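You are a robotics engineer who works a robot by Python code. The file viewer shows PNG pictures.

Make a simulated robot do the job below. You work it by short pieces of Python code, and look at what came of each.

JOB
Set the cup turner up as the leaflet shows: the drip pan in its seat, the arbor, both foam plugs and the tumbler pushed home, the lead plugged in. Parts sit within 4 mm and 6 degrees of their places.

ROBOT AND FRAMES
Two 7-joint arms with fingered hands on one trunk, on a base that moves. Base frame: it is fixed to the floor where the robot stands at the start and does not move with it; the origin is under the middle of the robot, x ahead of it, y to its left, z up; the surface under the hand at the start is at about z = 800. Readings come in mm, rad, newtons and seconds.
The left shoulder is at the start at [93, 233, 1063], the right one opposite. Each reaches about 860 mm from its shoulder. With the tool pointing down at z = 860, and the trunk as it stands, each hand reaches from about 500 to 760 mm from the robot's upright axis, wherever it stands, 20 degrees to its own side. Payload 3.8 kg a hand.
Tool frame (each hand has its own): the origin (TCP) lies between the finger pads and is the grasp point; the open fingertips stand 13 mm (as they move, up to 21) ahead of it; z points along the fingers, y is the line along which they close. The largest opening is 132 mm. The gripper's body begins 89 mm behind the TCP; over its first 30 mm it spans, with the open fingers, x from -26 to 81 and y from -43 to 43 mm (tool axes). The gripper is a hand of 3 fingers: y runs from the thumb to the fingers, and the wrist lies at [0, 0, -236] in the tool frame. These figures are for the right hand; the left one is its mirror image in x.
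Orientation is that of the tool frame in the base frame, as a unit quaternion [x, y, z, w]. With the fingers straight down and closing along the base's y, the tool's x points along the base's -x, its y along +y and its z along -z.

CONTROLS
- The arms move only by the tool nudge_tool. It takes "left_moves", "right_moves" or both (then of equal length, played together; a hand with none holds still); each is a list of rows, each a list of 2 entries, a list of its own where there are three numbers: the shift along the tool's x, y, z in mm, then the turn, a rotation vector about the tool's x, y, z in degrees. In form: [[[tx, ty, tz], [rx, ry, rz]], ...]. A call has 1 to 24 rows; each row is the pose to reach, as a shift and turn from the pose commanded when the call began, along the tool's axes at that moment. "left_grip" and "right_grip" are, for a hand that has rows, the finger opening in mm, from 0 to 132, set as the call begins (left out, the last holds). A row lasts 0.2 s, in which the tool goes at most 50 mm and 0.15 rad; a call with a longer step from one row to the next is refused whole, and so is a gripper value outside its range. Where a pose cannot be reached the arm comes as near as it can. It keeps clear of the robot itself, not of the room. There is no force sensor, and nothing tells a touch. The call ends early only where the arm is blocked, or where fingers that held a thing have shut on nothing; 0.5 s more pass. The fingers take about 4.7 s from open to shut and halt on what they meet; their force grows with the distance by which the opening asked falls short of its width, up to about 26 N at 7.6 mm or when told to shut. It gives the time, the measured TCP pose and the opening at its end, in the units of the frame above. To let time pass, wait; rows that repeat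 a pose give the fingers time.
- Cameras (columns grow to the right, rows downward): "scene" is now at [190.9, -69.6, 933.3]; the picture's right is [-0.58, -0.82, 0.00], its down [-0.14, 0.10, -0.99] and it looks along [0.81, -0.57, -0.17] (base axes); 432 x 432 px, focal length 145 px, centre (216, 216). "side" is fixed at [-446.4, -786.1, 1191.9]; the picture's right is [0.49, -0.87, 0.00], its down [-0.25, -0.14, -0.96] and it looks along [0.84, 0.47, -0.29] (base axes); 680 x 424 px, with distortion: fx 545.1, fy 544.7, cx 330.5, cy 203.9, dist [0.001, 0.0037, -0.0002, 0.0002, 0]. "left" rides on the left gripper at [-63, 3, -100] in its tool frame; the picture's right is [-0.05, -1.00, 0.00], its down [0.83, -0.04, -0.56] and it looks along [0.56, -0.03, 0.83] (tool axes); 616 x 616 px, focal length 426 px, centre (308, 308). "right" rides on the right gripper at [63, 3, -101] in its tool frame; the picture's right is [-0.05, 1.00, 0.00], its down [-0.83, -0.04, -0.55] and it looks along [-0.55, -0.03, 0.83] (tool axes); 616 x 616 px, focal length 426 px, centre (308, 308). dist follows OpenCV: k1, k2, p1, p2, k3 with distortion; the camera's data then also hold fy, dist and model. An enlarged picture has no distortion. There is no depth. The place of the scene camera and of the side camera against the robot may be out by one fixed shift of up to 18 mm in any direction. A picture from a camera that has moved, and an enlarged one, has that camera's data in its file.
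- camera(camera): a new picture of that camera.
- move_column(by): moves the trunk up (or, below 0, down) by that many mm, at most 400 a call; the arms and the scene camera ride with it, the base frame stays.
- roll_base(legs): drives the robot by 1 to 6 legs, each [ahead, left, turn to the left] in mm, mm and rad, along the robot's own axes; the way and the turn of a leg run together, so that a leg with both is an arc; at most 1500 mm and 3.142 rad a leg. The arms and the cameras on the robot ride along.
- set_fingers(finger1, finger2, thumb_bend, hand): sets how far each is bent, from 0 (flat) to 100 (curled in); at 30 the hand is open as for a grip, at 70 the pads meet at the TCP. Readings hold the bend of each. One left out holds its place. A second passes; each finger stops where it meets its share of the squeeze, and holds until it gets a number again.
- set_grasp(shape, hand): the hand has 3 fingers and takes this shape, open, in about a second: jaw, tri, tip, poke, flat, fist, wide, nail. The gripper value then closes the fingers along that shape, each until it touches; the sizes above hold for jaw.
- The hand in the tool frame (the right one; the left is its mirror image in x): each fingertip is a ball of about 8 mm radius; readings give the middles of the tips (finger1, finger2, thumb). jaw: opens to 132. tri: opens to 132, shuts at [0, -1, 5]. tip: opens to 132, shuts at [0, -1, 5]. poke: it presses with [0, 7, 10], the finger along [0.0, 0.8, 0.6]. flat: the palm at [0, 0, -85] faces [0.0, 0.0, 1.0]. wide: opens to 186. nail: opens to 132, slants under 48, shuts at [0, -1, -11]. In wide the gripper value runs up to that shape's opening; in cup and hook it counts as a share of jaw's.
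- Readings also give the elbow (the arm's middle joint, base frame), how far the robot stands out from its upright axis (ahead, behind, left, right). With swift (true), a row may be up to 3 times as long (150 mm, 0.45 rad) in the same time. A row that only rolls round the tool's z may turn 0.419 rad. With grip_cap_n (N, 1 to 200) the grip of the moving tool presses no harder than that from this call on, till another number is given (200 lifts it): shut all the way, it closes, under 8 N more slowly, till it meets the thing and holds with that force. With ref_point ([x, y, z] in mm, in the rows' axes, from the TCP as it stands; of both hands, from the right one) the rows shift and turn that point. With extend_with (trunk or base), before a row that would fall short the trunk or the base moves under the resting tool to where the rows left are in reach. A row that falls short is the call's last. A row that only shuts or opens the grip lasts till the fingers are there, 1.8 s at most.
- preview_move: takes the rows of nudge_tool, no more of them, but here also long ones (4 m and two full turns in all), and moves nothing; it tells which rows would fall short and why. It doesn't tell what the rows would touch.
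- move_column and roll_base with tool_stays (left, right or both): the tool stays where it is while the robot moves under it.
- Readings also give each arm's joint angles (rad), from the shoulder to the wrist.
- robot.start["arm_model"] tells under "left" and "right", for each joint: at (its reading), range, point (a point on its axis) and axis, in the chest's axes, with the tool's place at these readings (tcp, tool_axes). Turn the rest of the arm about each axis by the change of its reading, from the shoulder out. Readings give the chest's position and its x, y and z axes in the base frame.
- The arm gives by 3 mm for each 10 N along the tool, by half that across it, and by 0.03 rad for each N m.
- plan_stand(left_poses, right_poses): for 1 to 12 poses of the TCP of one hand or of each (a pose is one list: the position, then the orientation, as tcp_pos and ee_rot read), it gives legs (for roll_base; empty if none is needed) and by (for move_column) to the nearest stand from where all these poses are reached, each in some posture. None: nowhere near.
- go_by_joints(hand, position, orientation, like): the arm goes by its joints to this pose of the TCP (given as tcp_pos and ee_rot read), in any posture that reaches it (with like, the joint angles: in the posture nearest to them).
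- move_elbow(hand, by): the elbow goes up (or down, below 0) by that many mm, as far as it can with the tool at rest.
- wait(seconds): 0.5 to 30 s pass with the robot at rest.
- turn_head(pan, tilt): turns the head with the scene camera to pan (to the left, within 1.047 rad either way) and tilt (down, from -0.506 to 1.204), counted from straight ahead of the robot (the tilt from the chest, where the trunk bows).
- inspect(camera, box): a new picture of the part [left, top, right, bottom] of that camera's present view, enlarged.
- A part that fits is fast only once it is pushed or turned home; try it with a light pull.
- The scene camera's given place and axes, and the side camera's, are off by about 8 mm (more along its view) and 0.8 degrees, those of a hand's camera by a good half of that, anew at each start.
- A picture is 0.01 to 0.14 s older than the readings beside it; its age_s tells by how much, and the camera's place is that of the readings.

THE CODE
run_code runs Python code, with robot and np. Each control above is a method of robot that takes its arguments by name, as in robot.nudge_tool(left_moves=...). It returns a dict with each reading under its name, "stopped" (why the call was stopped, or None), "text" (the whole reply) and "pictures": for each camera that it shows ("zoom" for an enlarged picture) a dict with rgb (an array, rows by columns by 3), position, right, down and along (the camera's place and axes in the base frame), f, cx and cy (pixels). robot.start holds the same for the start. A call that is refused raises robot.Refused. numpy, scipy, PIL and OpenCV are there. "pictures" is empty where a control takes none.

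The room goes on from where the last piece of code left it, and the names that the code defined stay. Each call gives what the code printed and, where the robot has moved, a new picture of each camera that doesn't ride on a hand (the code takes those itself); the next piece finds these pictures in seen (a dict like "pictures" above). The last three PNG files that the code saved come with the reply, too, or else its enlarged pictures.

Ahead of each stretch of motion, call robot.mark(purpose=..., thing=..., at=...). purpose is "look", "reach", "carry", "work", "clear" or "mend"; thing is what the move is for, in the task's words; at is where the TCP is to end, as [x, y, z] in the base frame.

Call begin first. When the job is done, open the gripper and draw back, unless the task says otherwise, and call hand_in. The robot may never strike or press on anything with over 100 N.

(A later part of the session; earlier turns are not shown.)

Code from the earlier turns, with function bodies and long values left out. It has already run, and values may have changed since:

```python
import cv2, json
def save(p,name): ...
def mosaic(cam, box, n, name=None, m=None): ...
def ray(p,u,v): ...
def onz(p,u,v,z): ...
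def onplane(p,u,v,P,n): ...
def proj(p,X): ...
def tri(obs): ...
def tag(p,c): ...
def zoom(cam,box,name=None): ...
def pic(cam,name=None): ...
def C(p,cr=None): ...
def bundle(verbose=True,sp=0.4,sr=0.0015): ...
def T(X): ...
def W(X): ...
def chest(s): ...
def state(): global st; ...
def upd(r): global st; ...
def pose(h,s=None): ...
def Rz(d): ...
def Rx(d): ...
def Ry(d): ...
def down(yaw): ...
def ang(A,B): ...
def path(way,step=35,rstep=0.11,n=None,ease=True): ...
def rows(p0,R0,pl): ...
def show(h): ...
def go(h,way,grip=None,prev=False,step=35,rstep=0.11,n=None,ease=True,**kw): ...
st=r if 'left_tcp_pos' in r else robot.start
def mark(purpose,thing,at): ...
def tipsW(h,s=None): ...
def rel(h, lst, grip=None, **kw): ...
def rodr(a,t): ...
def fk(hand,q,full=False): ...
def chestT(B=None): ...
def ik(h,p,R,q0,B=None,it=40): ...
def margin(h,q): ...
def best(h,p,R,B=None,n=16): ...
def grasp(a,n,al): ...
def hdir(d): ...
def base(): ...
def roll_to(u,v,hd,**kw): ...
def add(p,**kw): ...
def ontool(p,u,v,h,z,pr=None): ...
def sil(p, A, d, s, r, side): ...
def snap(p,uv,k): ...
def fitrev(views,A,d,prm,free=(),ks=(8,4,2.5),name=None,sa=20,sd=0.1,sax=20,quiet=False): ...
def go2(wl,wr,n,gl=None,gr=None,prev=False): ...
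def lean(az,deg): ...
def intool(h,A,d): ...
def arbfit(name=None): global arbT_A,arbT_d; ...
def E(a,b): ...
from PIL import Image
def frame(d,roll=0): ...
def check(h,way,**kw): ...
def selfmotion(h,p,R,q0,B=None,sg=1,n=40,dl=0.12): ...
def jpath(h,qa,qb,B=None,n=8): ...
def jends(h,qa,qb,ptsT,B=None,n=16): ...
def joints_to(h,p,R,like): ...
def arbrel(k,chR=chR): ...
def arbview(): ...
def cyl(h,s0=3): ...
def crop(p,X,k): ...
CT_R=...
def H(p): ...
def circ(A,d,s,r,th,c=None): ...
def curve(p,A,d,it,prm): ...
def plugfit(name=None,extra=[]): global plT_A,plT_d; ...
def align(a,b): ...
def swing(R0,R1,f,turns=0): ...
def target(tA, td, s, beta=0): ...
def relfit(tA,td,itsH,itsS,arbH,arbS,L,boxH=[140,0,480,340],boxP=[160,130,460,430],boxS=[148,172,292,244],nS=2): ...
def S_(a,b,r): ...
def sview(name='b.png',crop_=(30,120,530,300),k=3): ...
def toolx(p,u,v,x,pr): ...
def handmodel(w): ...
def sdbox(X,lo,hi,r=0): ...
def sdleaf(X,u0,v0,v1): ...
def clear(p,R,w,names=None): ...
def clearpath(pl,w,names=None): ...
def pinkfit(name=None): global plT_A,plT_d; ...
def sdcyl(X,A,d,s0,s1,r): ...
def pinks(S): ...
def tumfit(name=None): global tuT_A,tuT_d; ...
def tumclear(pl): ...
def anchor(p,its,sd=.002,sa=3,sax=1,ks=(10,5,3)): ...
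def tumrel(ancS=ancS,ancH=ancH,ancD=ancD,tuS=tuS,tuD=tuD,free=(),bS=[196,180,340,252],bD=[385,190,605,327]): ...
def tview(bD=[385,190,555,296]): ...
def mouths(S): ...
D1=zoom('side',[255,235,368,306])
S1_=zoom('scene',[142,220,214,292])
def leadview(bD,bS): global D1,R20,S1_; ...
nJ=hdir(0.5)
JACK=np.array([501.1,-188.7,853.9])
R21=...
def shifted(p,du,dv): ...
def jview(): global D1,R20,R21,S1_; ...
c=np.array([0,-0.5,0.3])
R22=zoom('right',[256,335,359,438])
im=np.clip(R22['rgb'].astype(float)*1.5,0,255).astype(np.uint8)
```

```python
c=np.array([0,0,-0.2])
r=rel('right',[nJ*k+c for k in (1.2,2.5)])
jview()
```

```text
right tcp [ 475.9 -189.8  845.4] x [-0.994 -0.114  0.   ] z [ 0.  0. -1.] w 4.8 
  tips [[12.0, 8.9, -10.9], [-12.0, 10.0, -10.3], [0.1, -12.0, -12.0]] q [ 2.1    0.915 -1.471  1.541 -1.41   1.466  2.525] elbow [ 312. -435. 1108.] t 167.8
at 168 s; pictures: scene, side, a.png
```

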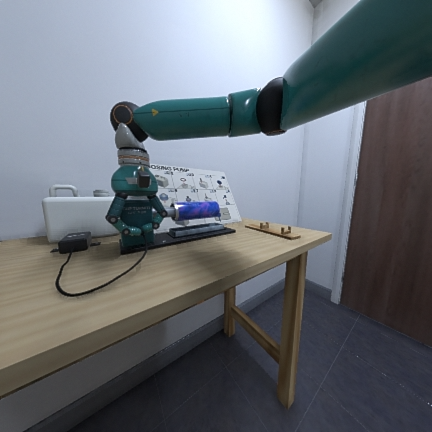

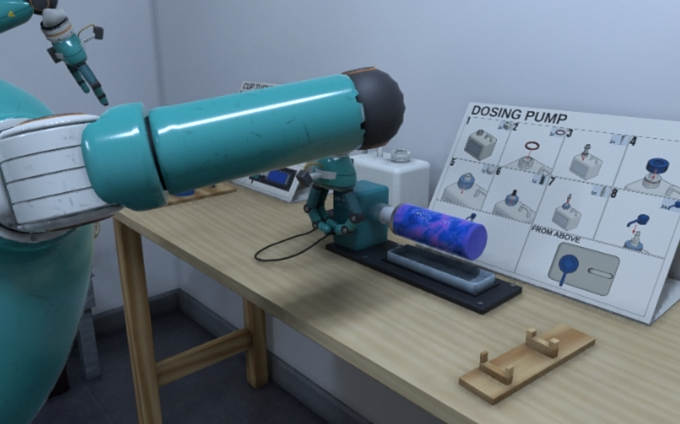

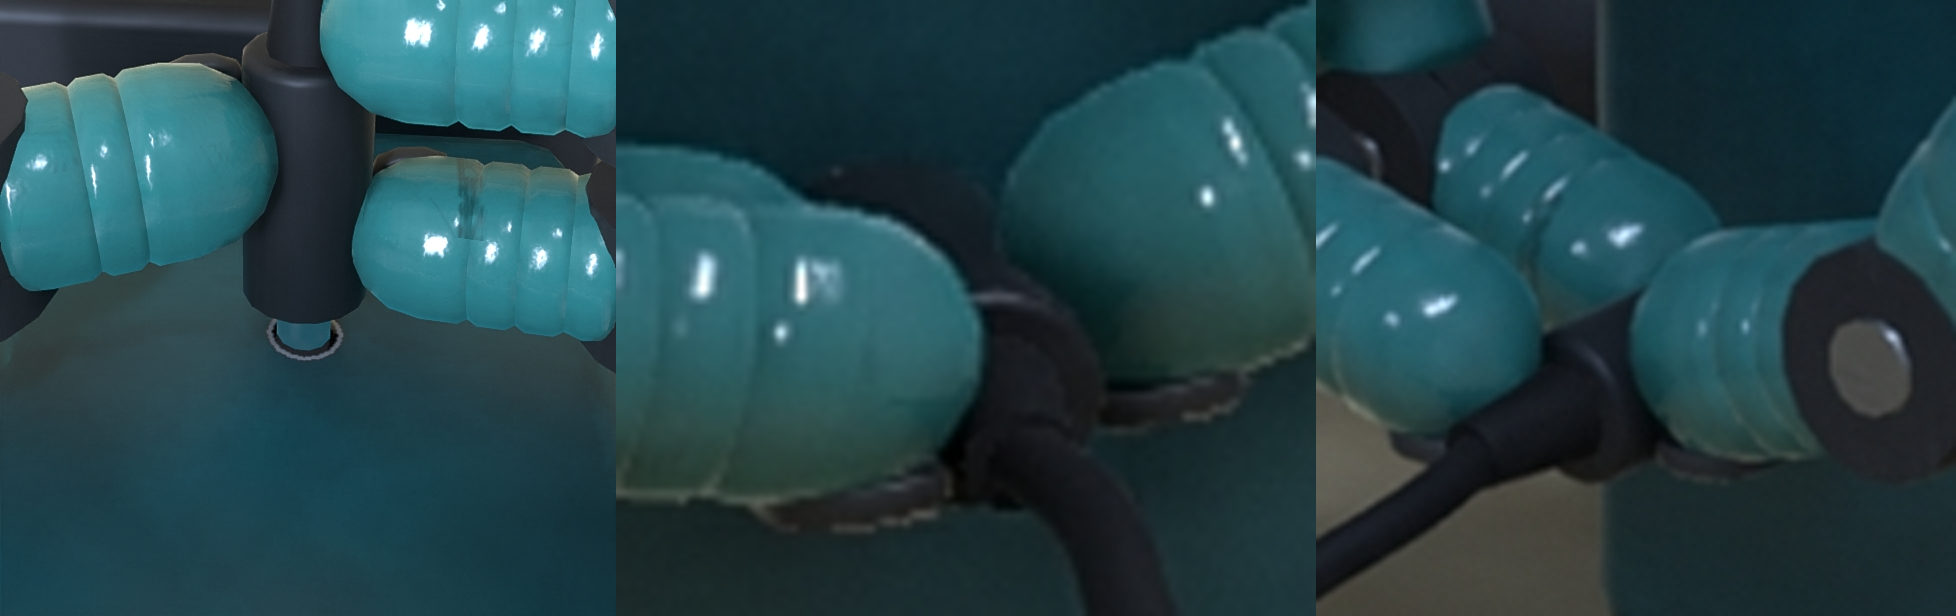

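```python
r=rel('right',[nJ*0.2+[0,0,1.0],nJ*0.4+[0,0,2.0],nJ*0.6+[0,0,2.8]])
jview()
```

```text
right tcp [ 477.  -190.4  846.8] x [-0.993 -0.116  0.002] z [-0.002 -0.    -1.   ] w 5.2 
  tips [[12.0, 8.9, -10.9], [-11.8, 11.0, -10.1], [0.1, -13.2, -11.8]] q [ 2.103  0.915 -1.471  1.539 -1.407  1.471  2.524] elbow [ 306. -435. 1111.] t 168.6
at 169 s; pictures: scene, side, a.png
```

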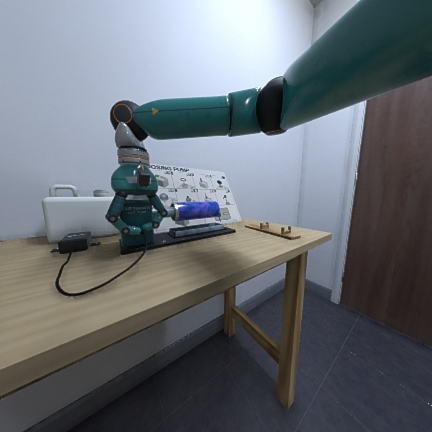

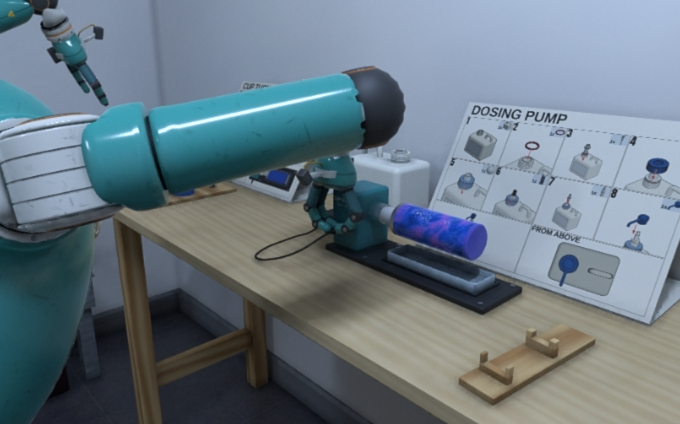

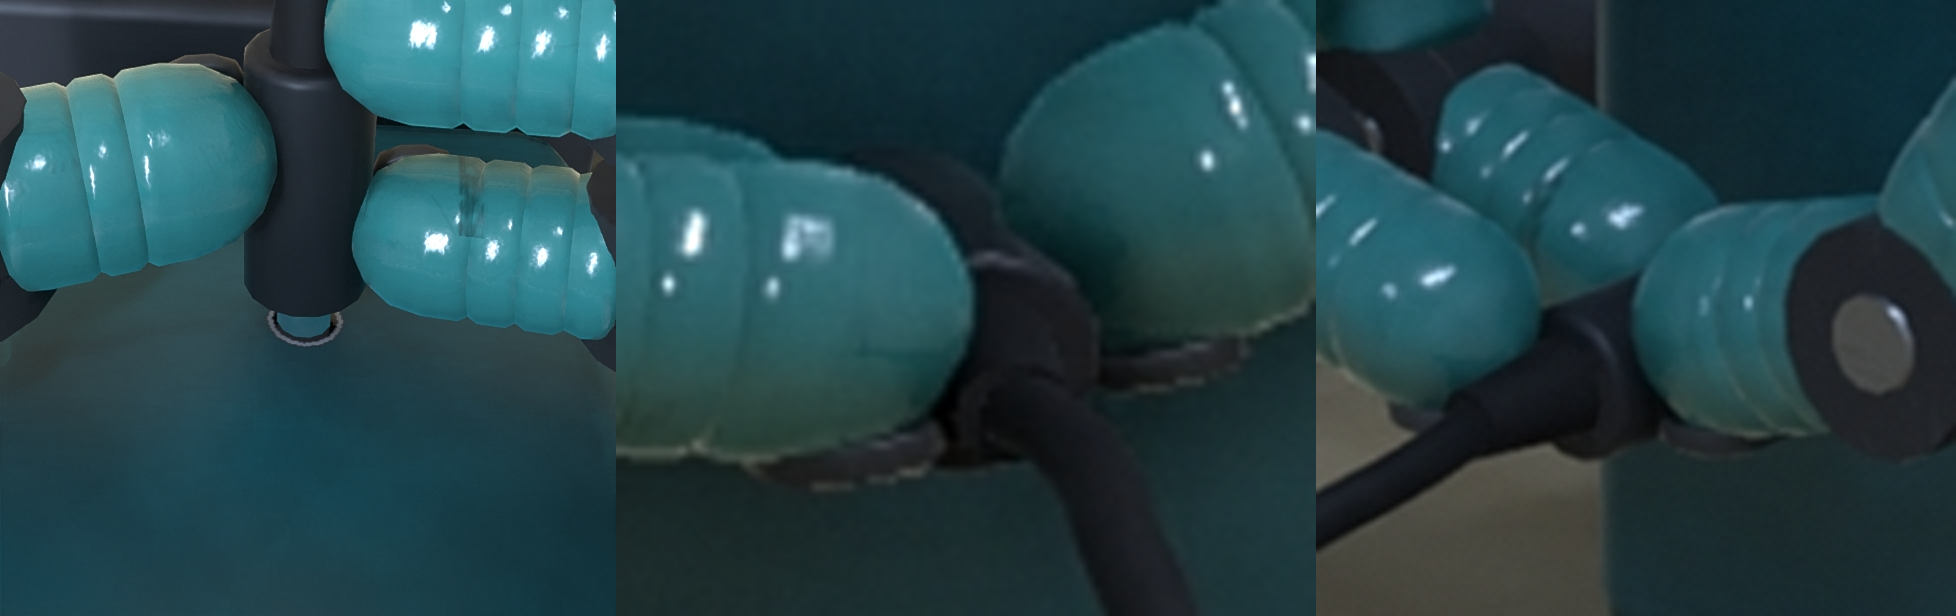

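```python
show('right')
jview()
```

```text
right tcp [ 477.  -190.4  846.8] x [-0.993 -0.116  0.002] z [-0.002 -0.    -1.   ] w 5.2 
  tips [[12.0, 8.9, -10.9], [-11.8, 11.0, -10.1], [0.1, -13.2, -11.8]] q [ 2.103  0.915 -1.471  1.539 -1.407  1.471  2.524] elbow [ 306. -435. 1111.] t 168.6
at 169 s; pictures: a.png
```

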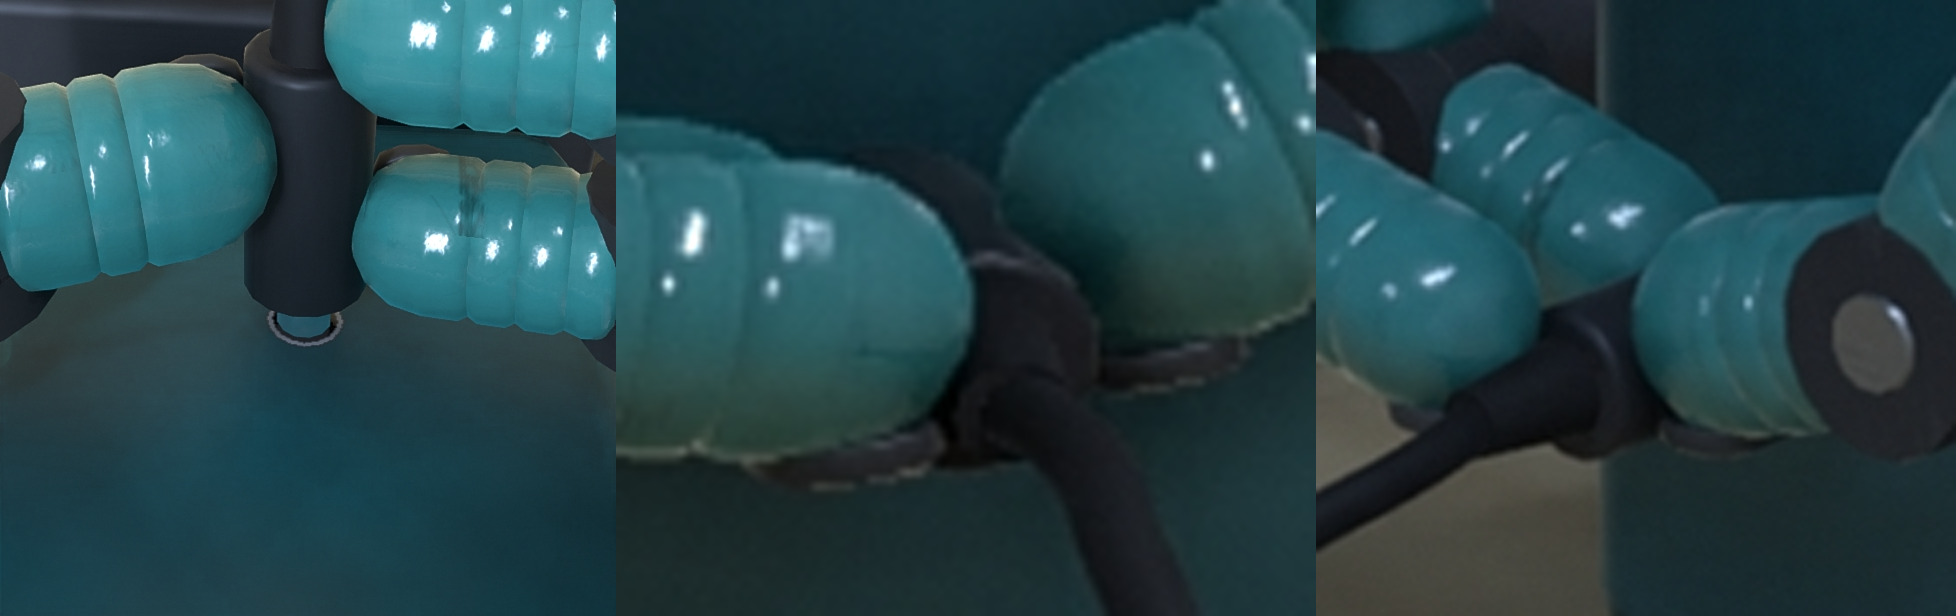

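```python
mark('work',"lead's plug",[481.5,-190.4,847.5])
r=rel('right',[nJ*1.0+np.array([0,0,1.0]), nJ*2.0+np.array([0,0,1.2])],grip_cap_n=24)
print(r['stopped'])
jview()
```

```text
right tcp [ 477.1 -189.4  848. ] x [-0.993 -0.114  0.006] z [-0.006 -0.001 -1.   ] w 5.0 
  tips [[12.0, 8.9, -10.9], [-11.7, 9.9, -9.4], [0.7, -12.2, -12.1]] q [ 2.103  0.911 -1.47   1.529 -1.403  1.475  2.517] elbow [ 308. -435. 1107.] t 169.3
None
at 169 s; pictures: scene, side, a.png
```

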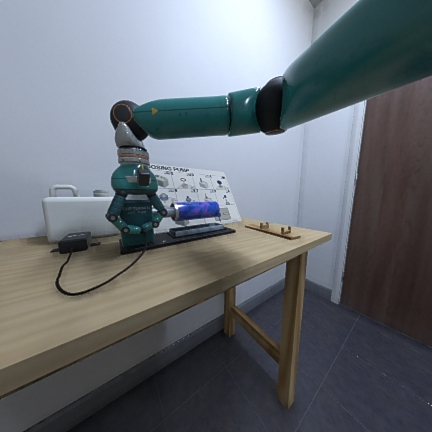

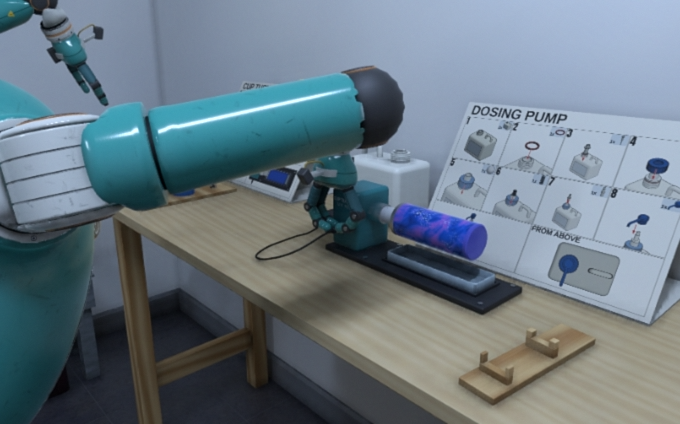

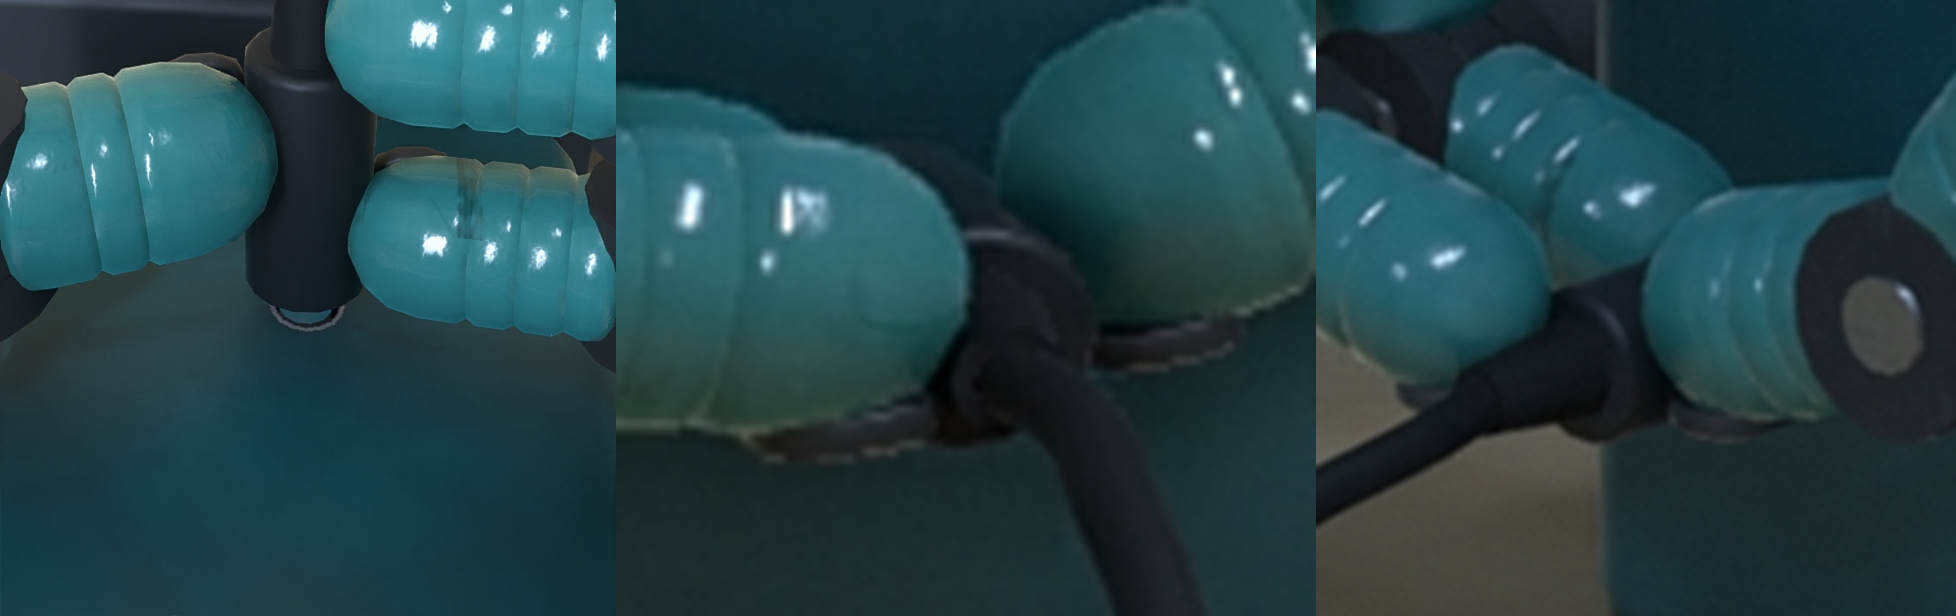

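```python
r=rel('right',[nJ*1.25, nJ*2.5])
print(r['stopped'])
jview()
```

```text
right tcp [ 478.8 -189.3  848. ] x [-0.993 -0.116  0.006] z [-0.006 -0.001 -1.   ] w 5.2 
  tips [[12.0, 8.9, -10.9], [-11.7, 9.9, -9.4], [0.7, -12.2, -12.1]] q [ 2.103  0.908 -1.47   1.52  -1.401  1.477  2.512] elbow [ 309. -430. 1110.] t 169.9
None
at 170 s; pictures: scene, side, a.png
```

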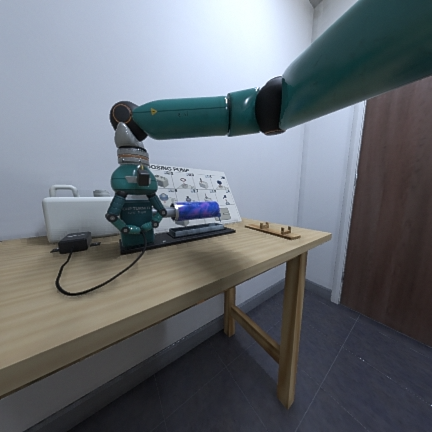

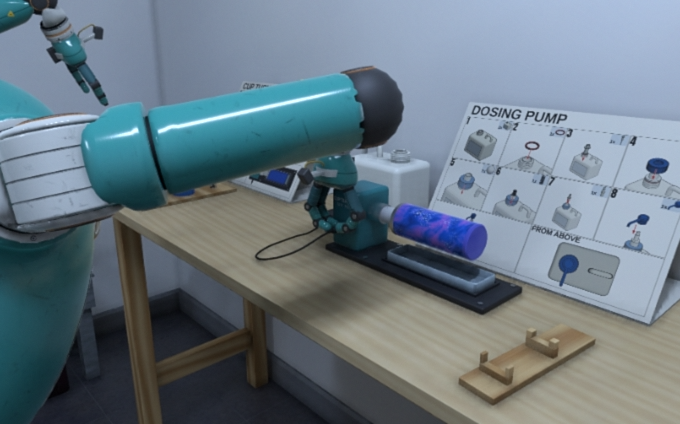

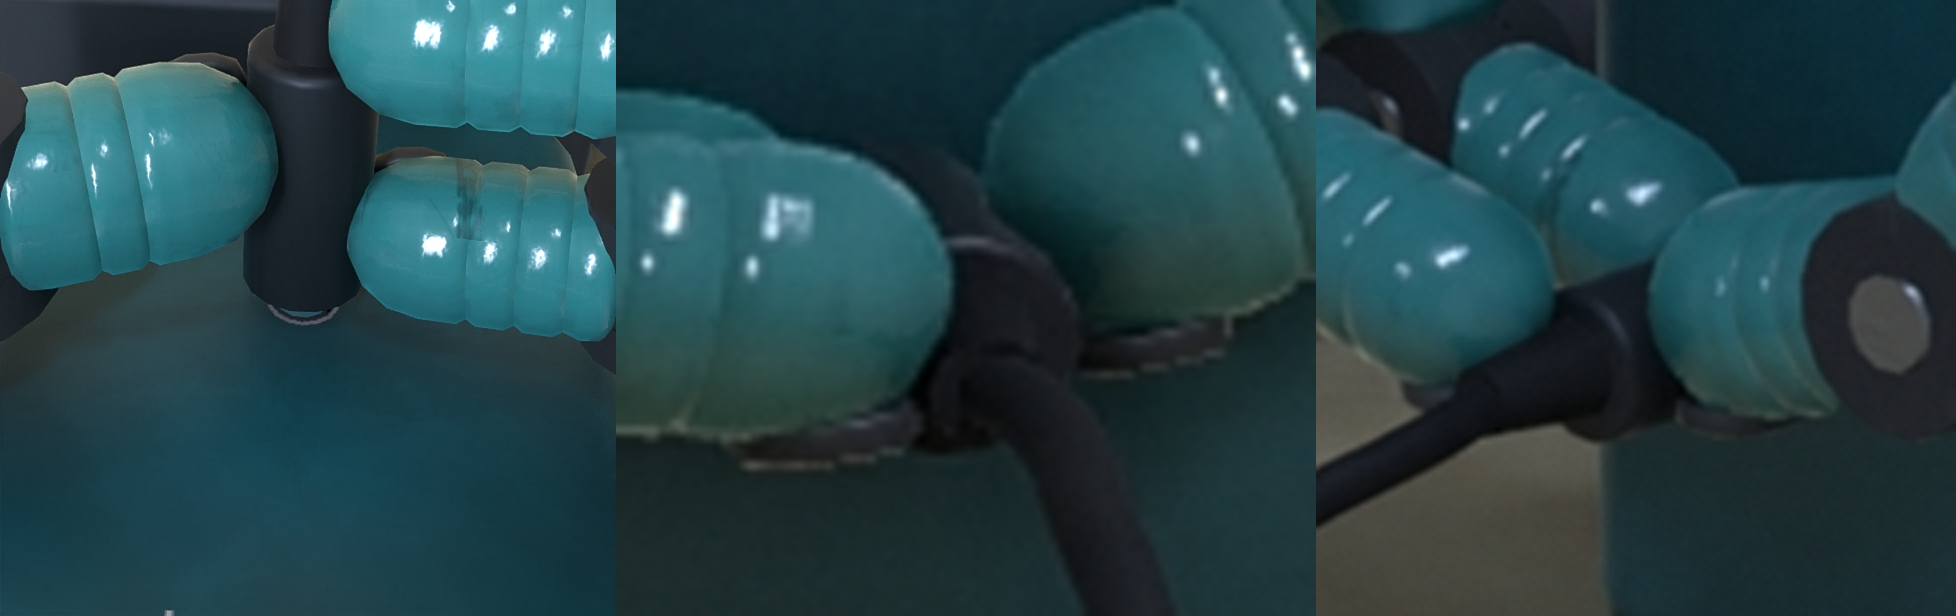

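```python
Rf=robot.camera(camera='right')['pictures']['right']
Sz=zoom('scene',[90,160,190,260]); Dz=zoom('side',[290,160,450,260])
Image.fromarray(Rf['rgb']).resize((1000,1000),Image.BICUBIC).save('a.png')
Image.fromarray(Sz['rgb']).resize((1000,1000),Image.BICUBIC).save('b.png')
Image.fromarray(Dz['rgb']).resize((1360,848),Image.BICUBIC).save('c.png')
print(r['text'])
```

```text
clock: 169.9
left_tcp_pos: [423.5, 306.7, 1069.3]
left_ee_rot: [0.212, 0.938, 0.101, 0.254]
left_gripper_width: 71.6
left_shape: jaw
left_bend: [48.0, 48.0, 48.0]
left_fingertips: [[-12.5, 43.6, 4.8], [12.8, 44.0, 5.7], [-0.7, -45.5, 4.7]]
left_joint angles: [2.176, 2.37, -1.143, 2.129, -1.461, 1.595, -1.379]
left_elbow: [83.7, 444.8, 1141.6]
right_tcp_pos: [384.0, -343.0, 848.0]
right_ee_rot: [0.118, 0.993, 0.0, -0.003]
right_gripper_width: 5.2
right_shape: nail
right_bend: [74.0, 73.0, 89.0]
right_fingertips: [[12.0, 8.9, -10.9], [-11.7, 9.9, -9.4], [0.7, -12.2, -12.1]]
right_joint angles: [2.103, 0.908, -1.47, 1.52, -1.401, 1.477, 2.512]
right_elbow: [141.5, -510.7, 1109.6]
right joints allow a turn about the tool's z of: [0.524, -5.411]
trunk travel left (down, up): [-355.0, 127.0]
robot x, y, heading: [-110.1, -54.7, -0.354]
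stands out: [612.0, 280.0, 608.0, 414.0]
chest position: [-66.0, -69.3, 1054.3]
chest axes: [[0.8221, -0.3071, -0.4794], [0.3499, 0.9368, -0.0001], [0.4492, -0.1677, 0.8776]]
head pan, tilt: [-0.599, 0.152]
at 170 s; pictures: a.png, b.png, c.png
```

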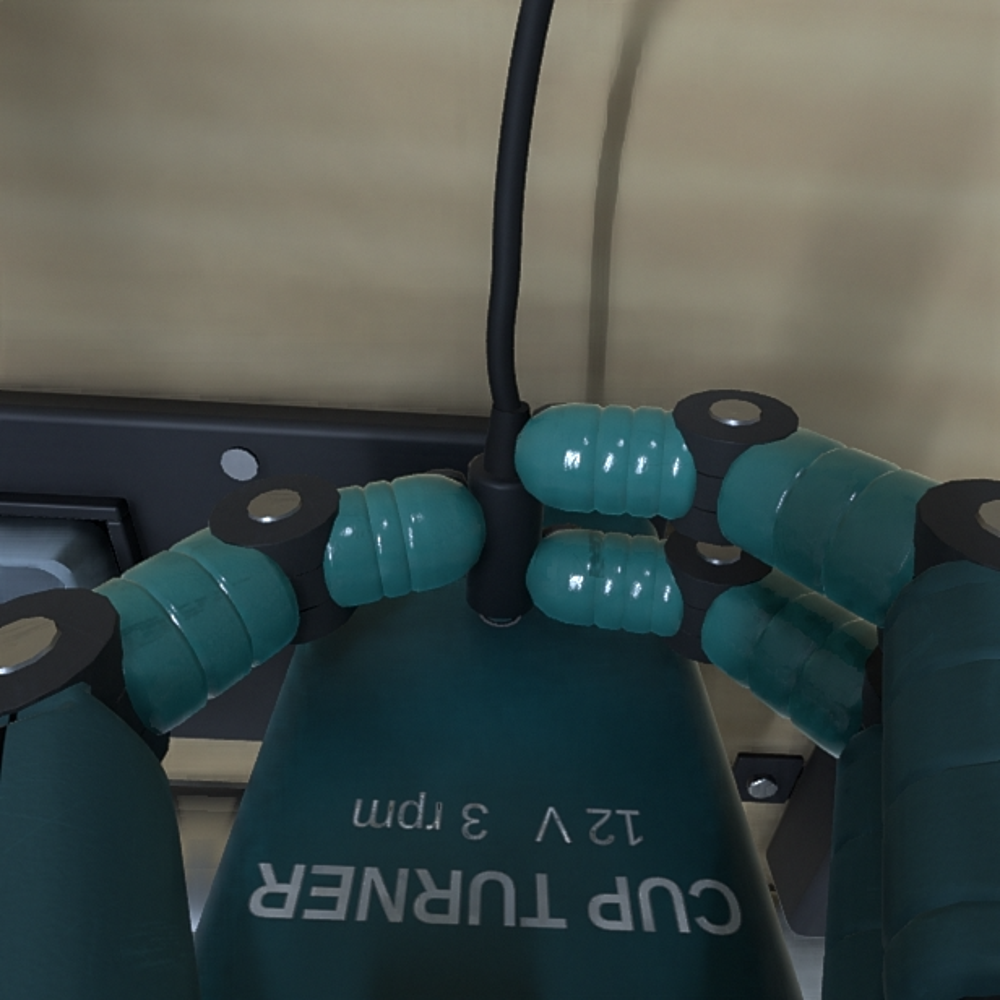

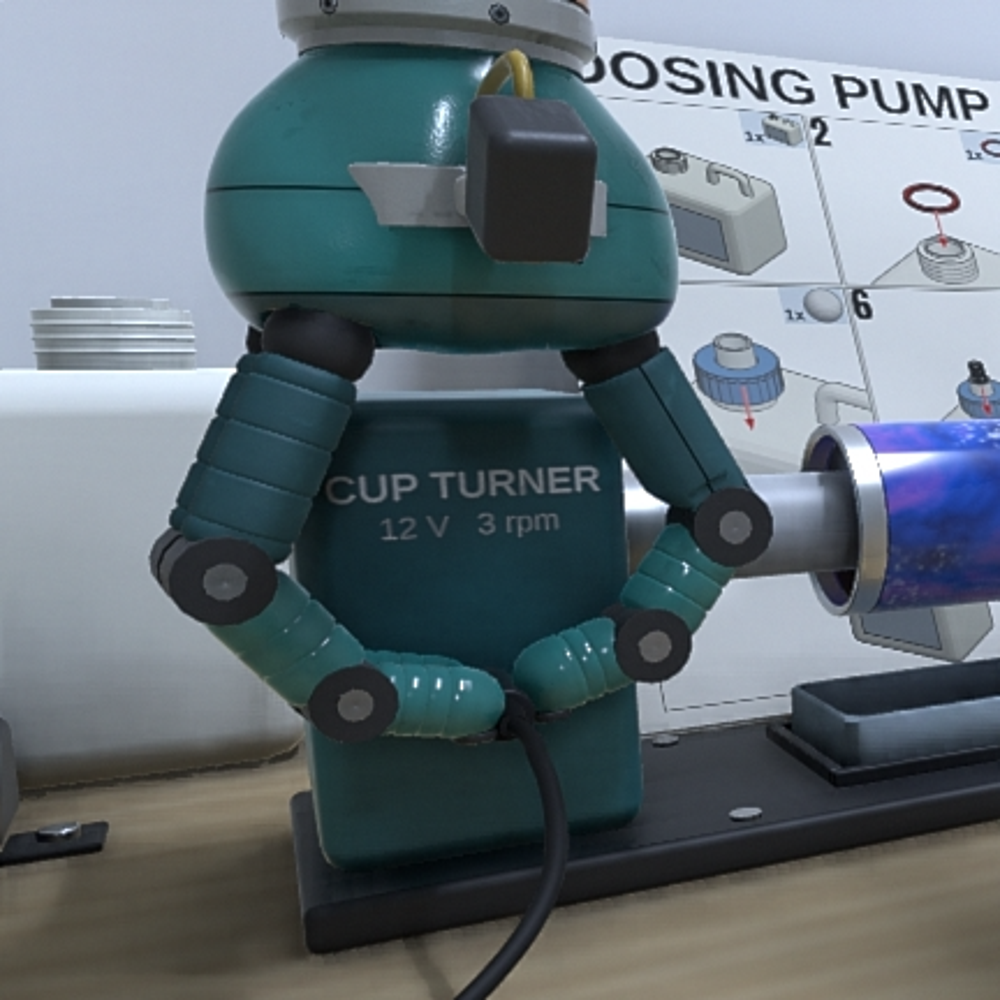

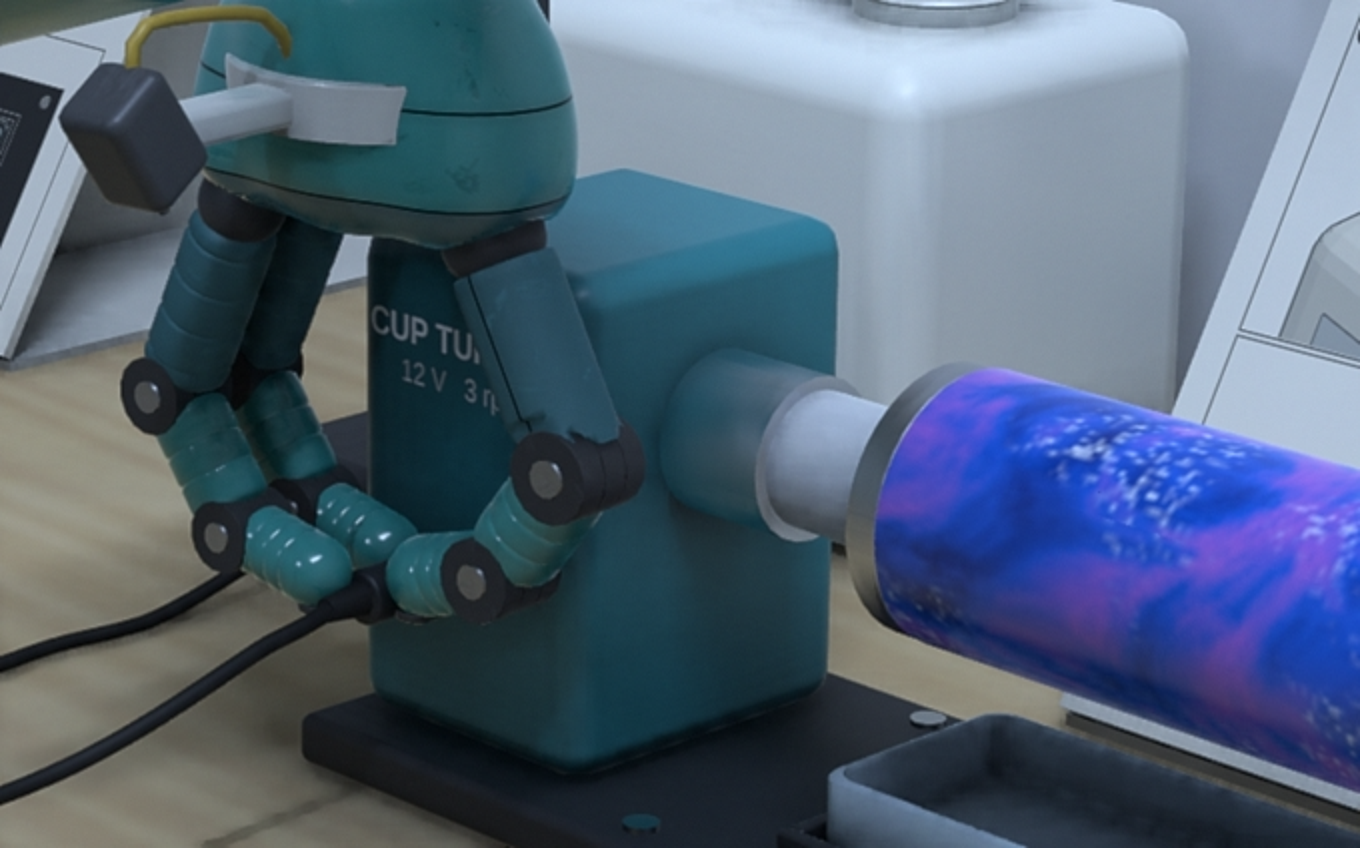

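```python
Z=zoom('right',[256,270,359,373]); Z2=zoom('right',[256,335,359,438])
h=H(R21)
for k in (0,5,15,31):
    print(k, proj(h,W(JACK-nJ*k)).round(1), proj(h,W(JACK-nJ*k+np.array([0,0,6.15]))).round(1))
Image.fromarray(np.hstack([Z['rgb'],Z2['rgb']])).point(lambda v:min(255,int(255*(v/255)**0.6))).save('a.png')
pv=robot.preview_move(right_moves=[[[0,0,0],[0,0,0]]]); print(pv['text'])
```

```text
0 [298.8 278. ] [298.6 318.8]
5 [301.4 241.5] [301.3 281.6]
15 [306.9 163.2] [307.1 201.7]
31 [316.9  21.6] [317.6  56.3]
every row is in reach
right fingertips at the last pose, as now bent (base frame): [[379.0, -334.0, 860.0], [403.0, -338.0, 859.0], [386.0, -357.0, 861.0]]
at 170 s; pictures: scene, side, a.png
```

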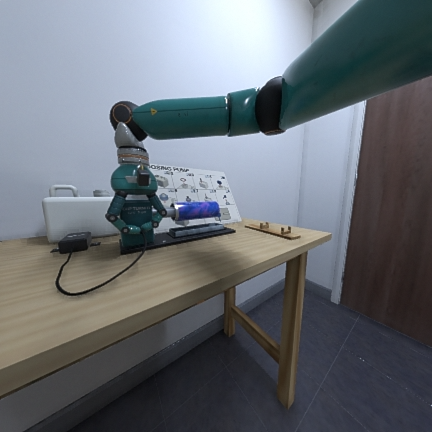

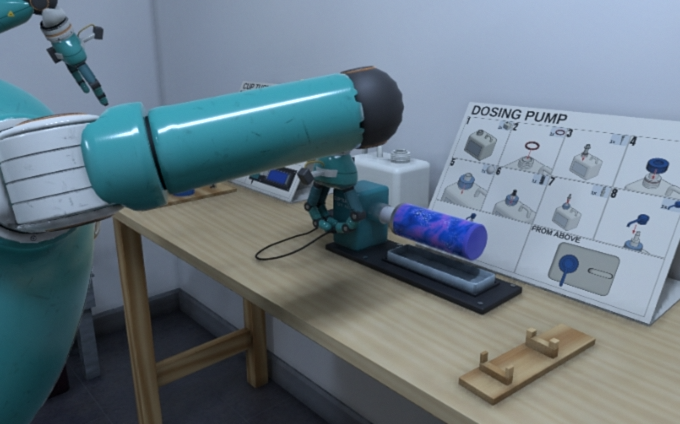

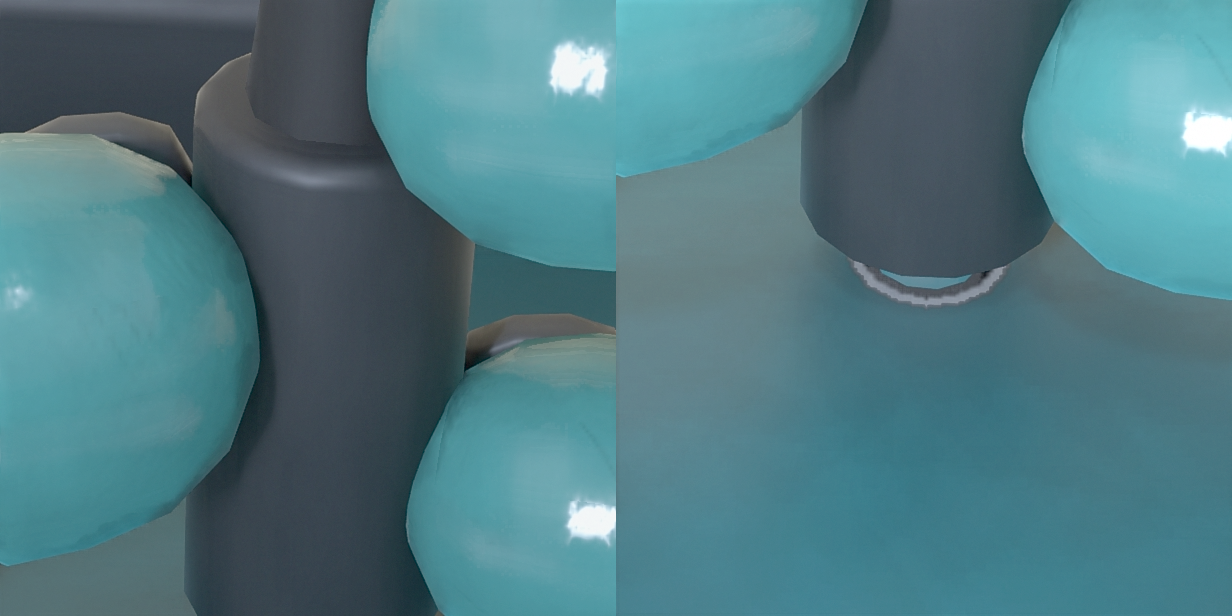

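```python
r=rel('right',[nJ*1.0+np.array([0,-0.1,0]), nJ*2.0+np.array([0,-0.2,0])])
print(r['stopped'])
jview()
def over():
    pv=robot.preview_move(right_moves=[[[0,0,0],[0,0,0]]]); import re,ast
    tp=np.array(ast.literal_eval(re.search(r'(\[\[.*\]\])',pv['text']).group(1)))
    p,R=pose('right'); m=np.array([p+R@np.array(t) for t in st['right_fingertips']])
    print('cmd - meas',(np.array([T(t) for t in tp])-m).mean(0).round(1))
over()
```

```text
right tcp [ 482.2 -188.7  848.8] x [-0.993 -0.116  0.006] z [-0.006 -0.001 -1.   ] w 5.2 
  tips [[11.7, 10.0, -10.7], [-11.7, 9.9, -9.4], [0.7, -12.2, -12.1]] q [ 2.103  0.902 -1.47   1.506 -1.403  1.478  2.503] elbow [ 310. -431. 1106.] t 170.6
None
cmd - meas [ 4.2 -1.2  0.5]
at 171 s; pictures: scene, side, a.png
```

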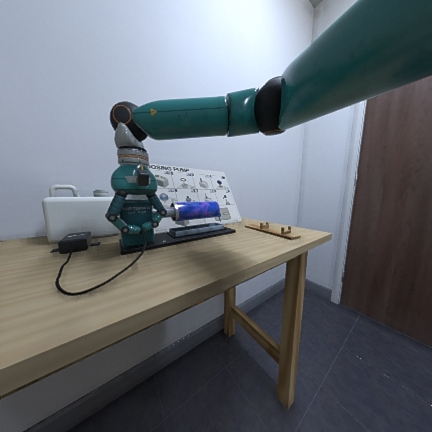

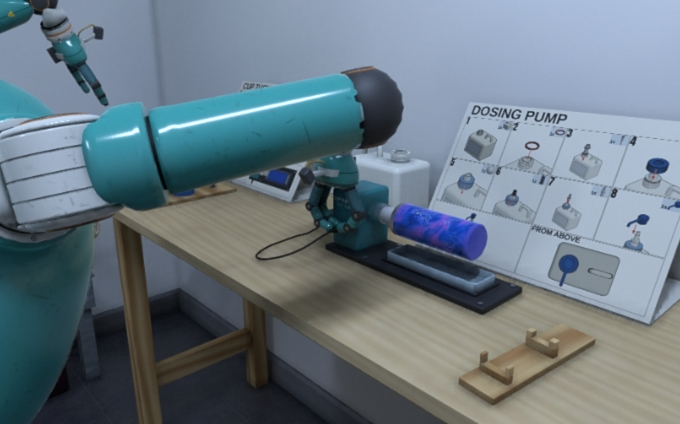

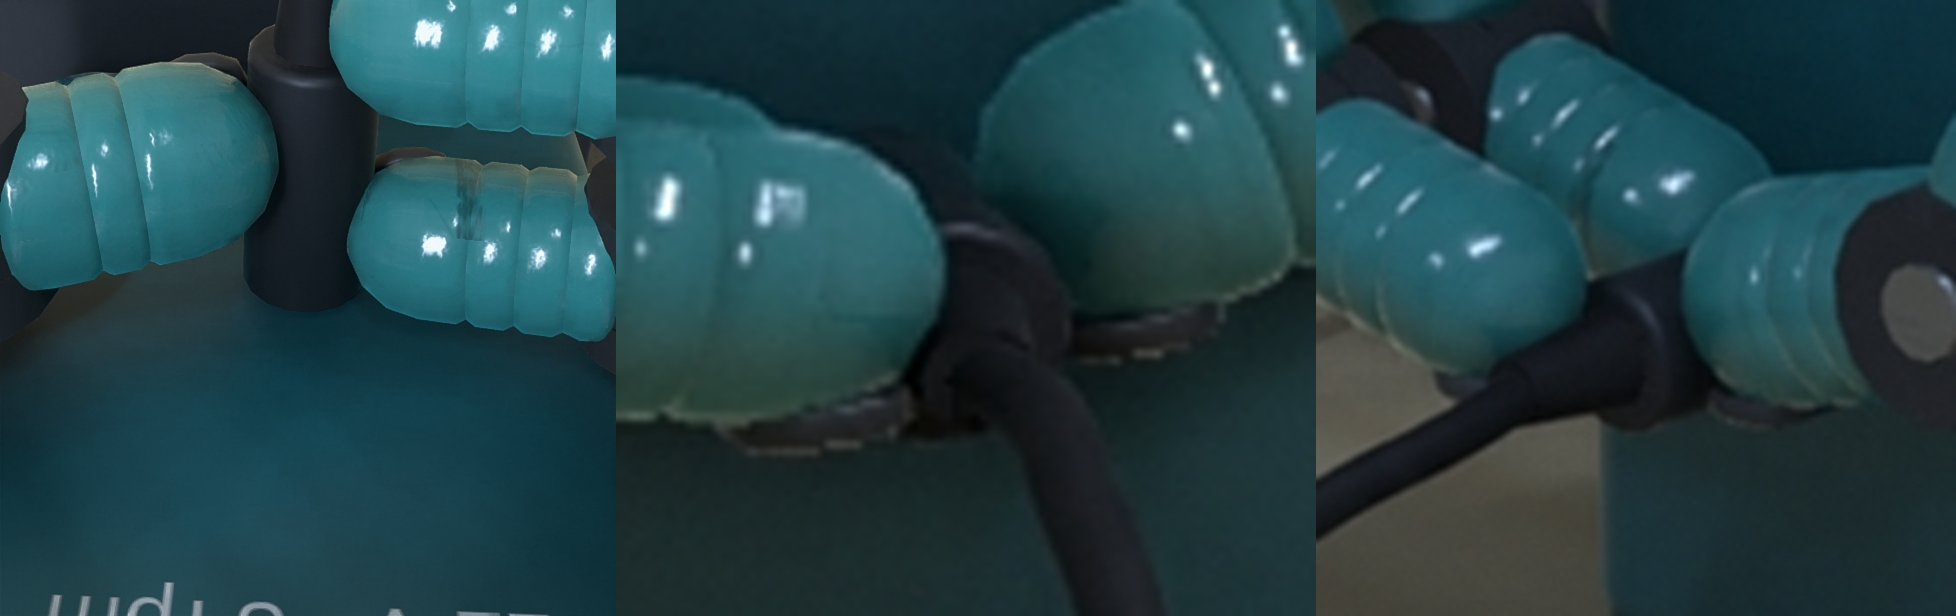

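```python
Rf0=Rf
Rf1=pic('right'); Dj1=D1; Sj1=S1_
r=rel('right',[nJ*1.0, nJ*2.0])
print(r['stopped'])
jview(); over()
Rf2=pic('right'); Dj2=D1; Sj2=S1_
```

```text
right tcp [ 482.6 -188.7  849. ] x [-0.993 -0.116  0.006] z [-0.006 -0.001 -1.   ] w 5.2 
  tips [[11.7, 10.0, -10.7], [-11.7, 9.9, -9.4], [0.7, -12.2, -12.1]] q [ 2.103  0.901 -1.47   1.501 -1.401  1.478  2.498] elbow [ 311. -432. 1108.] t 171.0
None
cmd - meas [ 5.6 -1.3  0.3]
at 171 s; pictures: scene, side, a.png
```

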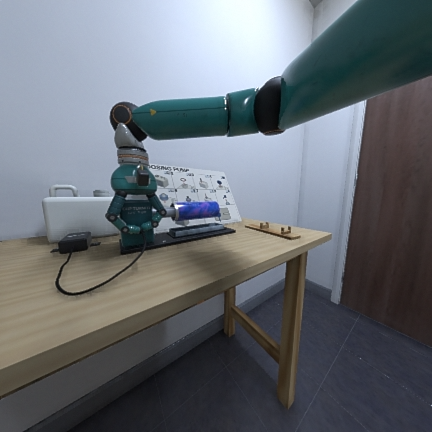

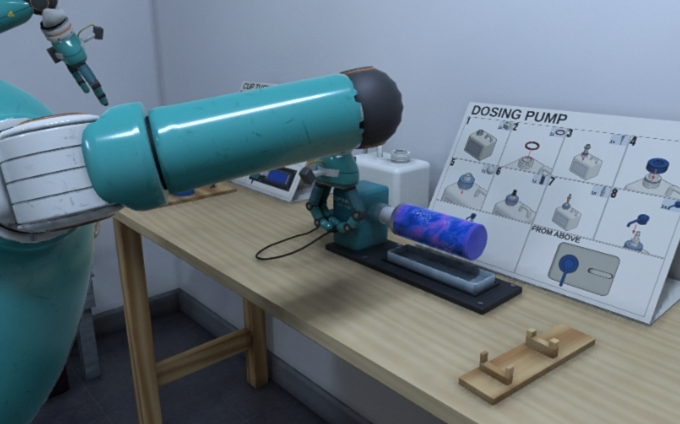

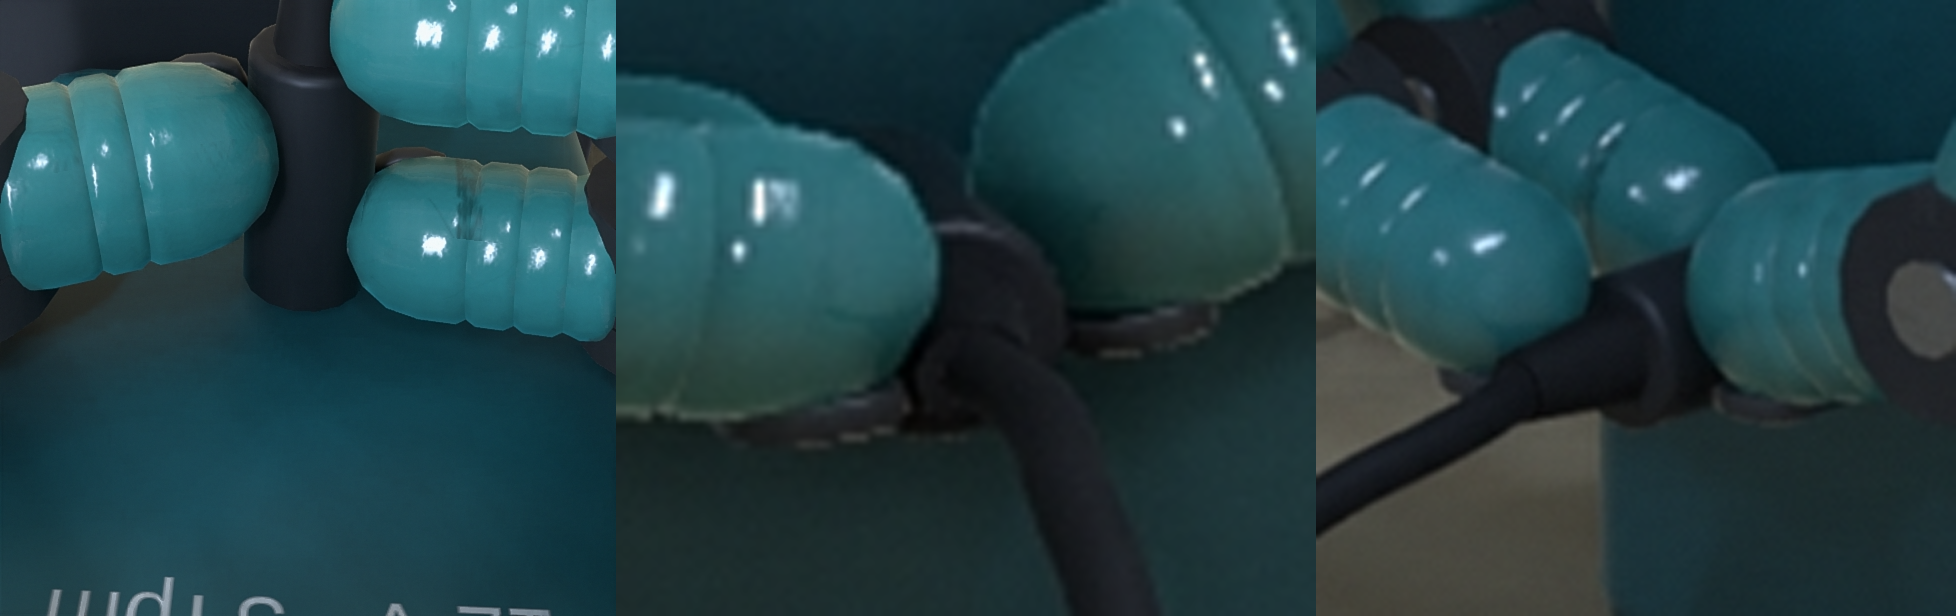

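```python
from scipy.optimize import least_squares
def flow(A,B):
    a=cv2.cvtColor(A['rgb'],cv2.COLOR_RGB2GRAY); b=cv2.cvtColor(B['rgb'],cv2.COLOR_RGB2GRAY)
    m=np.zeros_like(a); m[485:580,150:460]=255
    p0=cv2.goodFeaturesToTrack(a,120,0.05,4,mask=m)
    init=p0+np.array([0,-13],np.float32)
    p1,s,e=cv2.calcOpticalFlowPyrLK(a,b,p0,init,winSize=(21,21),maxLevel=2,flags=cv2.OPTFLOW_USE_INITIAL_FLOW)
    k=s.ravel()==1
    return p0[k,0],p1[k,0]
pt,Rt=pose('right'); M=Rt@CT_R   # camera axes in table frame
def dirs(p): return np.stack([(p[:,0]-308)/426,(p[:,1]-308)/426,np.ones(len(p))],1)@M.T
dj=dirs(np.array([[200+303/2.8,270+304/2.8]]))[0]; J0=dj*(-95/dj[2]); print('jack from cam',J0.round(1))
for B in (Rf1,Rf2):
    p0,p1=flow(Rf0,B); d=dirs(p0); X=d*((J0@nJ)/(d@nJ))[:,None]
    def f(t):
        Y=(X-t)@M; return (np.stack([308+426*Y[:,0]/Y[:,2],308+426*Y[:,1]/Y[:,2]],1)-p1).ravel()
    s=least_squares(f,[3,0,0],loss='soft_l1',f_scale=0.3); print(s.x.round(2),np.median(abs(s.fun)).round(2),len(p0))
    Y=(J0-s.x+np.array([0,0,6.0]))@M; print('rim top if flush, crop y',((308+426*Y[1]/Y[2]-270)*2.8).round(1),'x',((308+426*Y[0]/Y[2]-200)*2.8).round(1))
```

```text
jack from cam [ 87.8   5.6 -95. ]
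[3.55 0.05 0.08] 0.06 109
rim top if flush, crop y 318.2 x 304.8
[4.04 0.05 0.21] 0.07 109
rim top if flush, crop y 313.7 x 305.0
at 171 s; pictures: none, as the robot has not moved
```

```python
mark('work',"lead's plug",[481.5,-189.6,849])
r=rel('right',[-nJ*3.5+np.array([0,0.2,0]), -nJ*6.0+np.array([0,0.4,0]), -nJ*7.5+np.array([0,0.4,0])])
print(r['stopped'])
jview(); over()
Rf3=pic('right')
def rel_move(B):
    p0,p1=flow(Rf0,B); d=dirs(p0); X=d*((J0@nJ)/(d@nJ))[:,None]
    def f(t):
        Y=(X-t)@M; return (np.stack([308+426*Y[:,0]/Y[:,2],308+426*Y[:,1]/Y[:,2]],1)-p1).ravel()
    s=least_squares(f,[3,0,0],loss='soft_l1',f_scale=0.3); print(s.x.round(2),np.median(abs(s.fun)).round(2),len(p0))
rel_move(Rf3)
```

```text
right tcp [ 481.6 -189.3  850. ] x [-0.994 -0.112 -0.002] z [ 0.002 -0.001 -1.   ] w 5.2 
  tips [[12.1, 9.1, -11.3], [-11.7, 9.9, -9.4], [0.7, -12.2, -12.1]] q [ 2.105  0.909 -1.468  1.52  -1.408  1.475  2.515] elbow [ 308. -435. 1110.] t 171.9
None
cmd - meas [-0.4 -0.1 -0.9]
[ 3.22 -0.43  1.08] 0.12 109
at 172 s; pictures: scene, side, a.png
```

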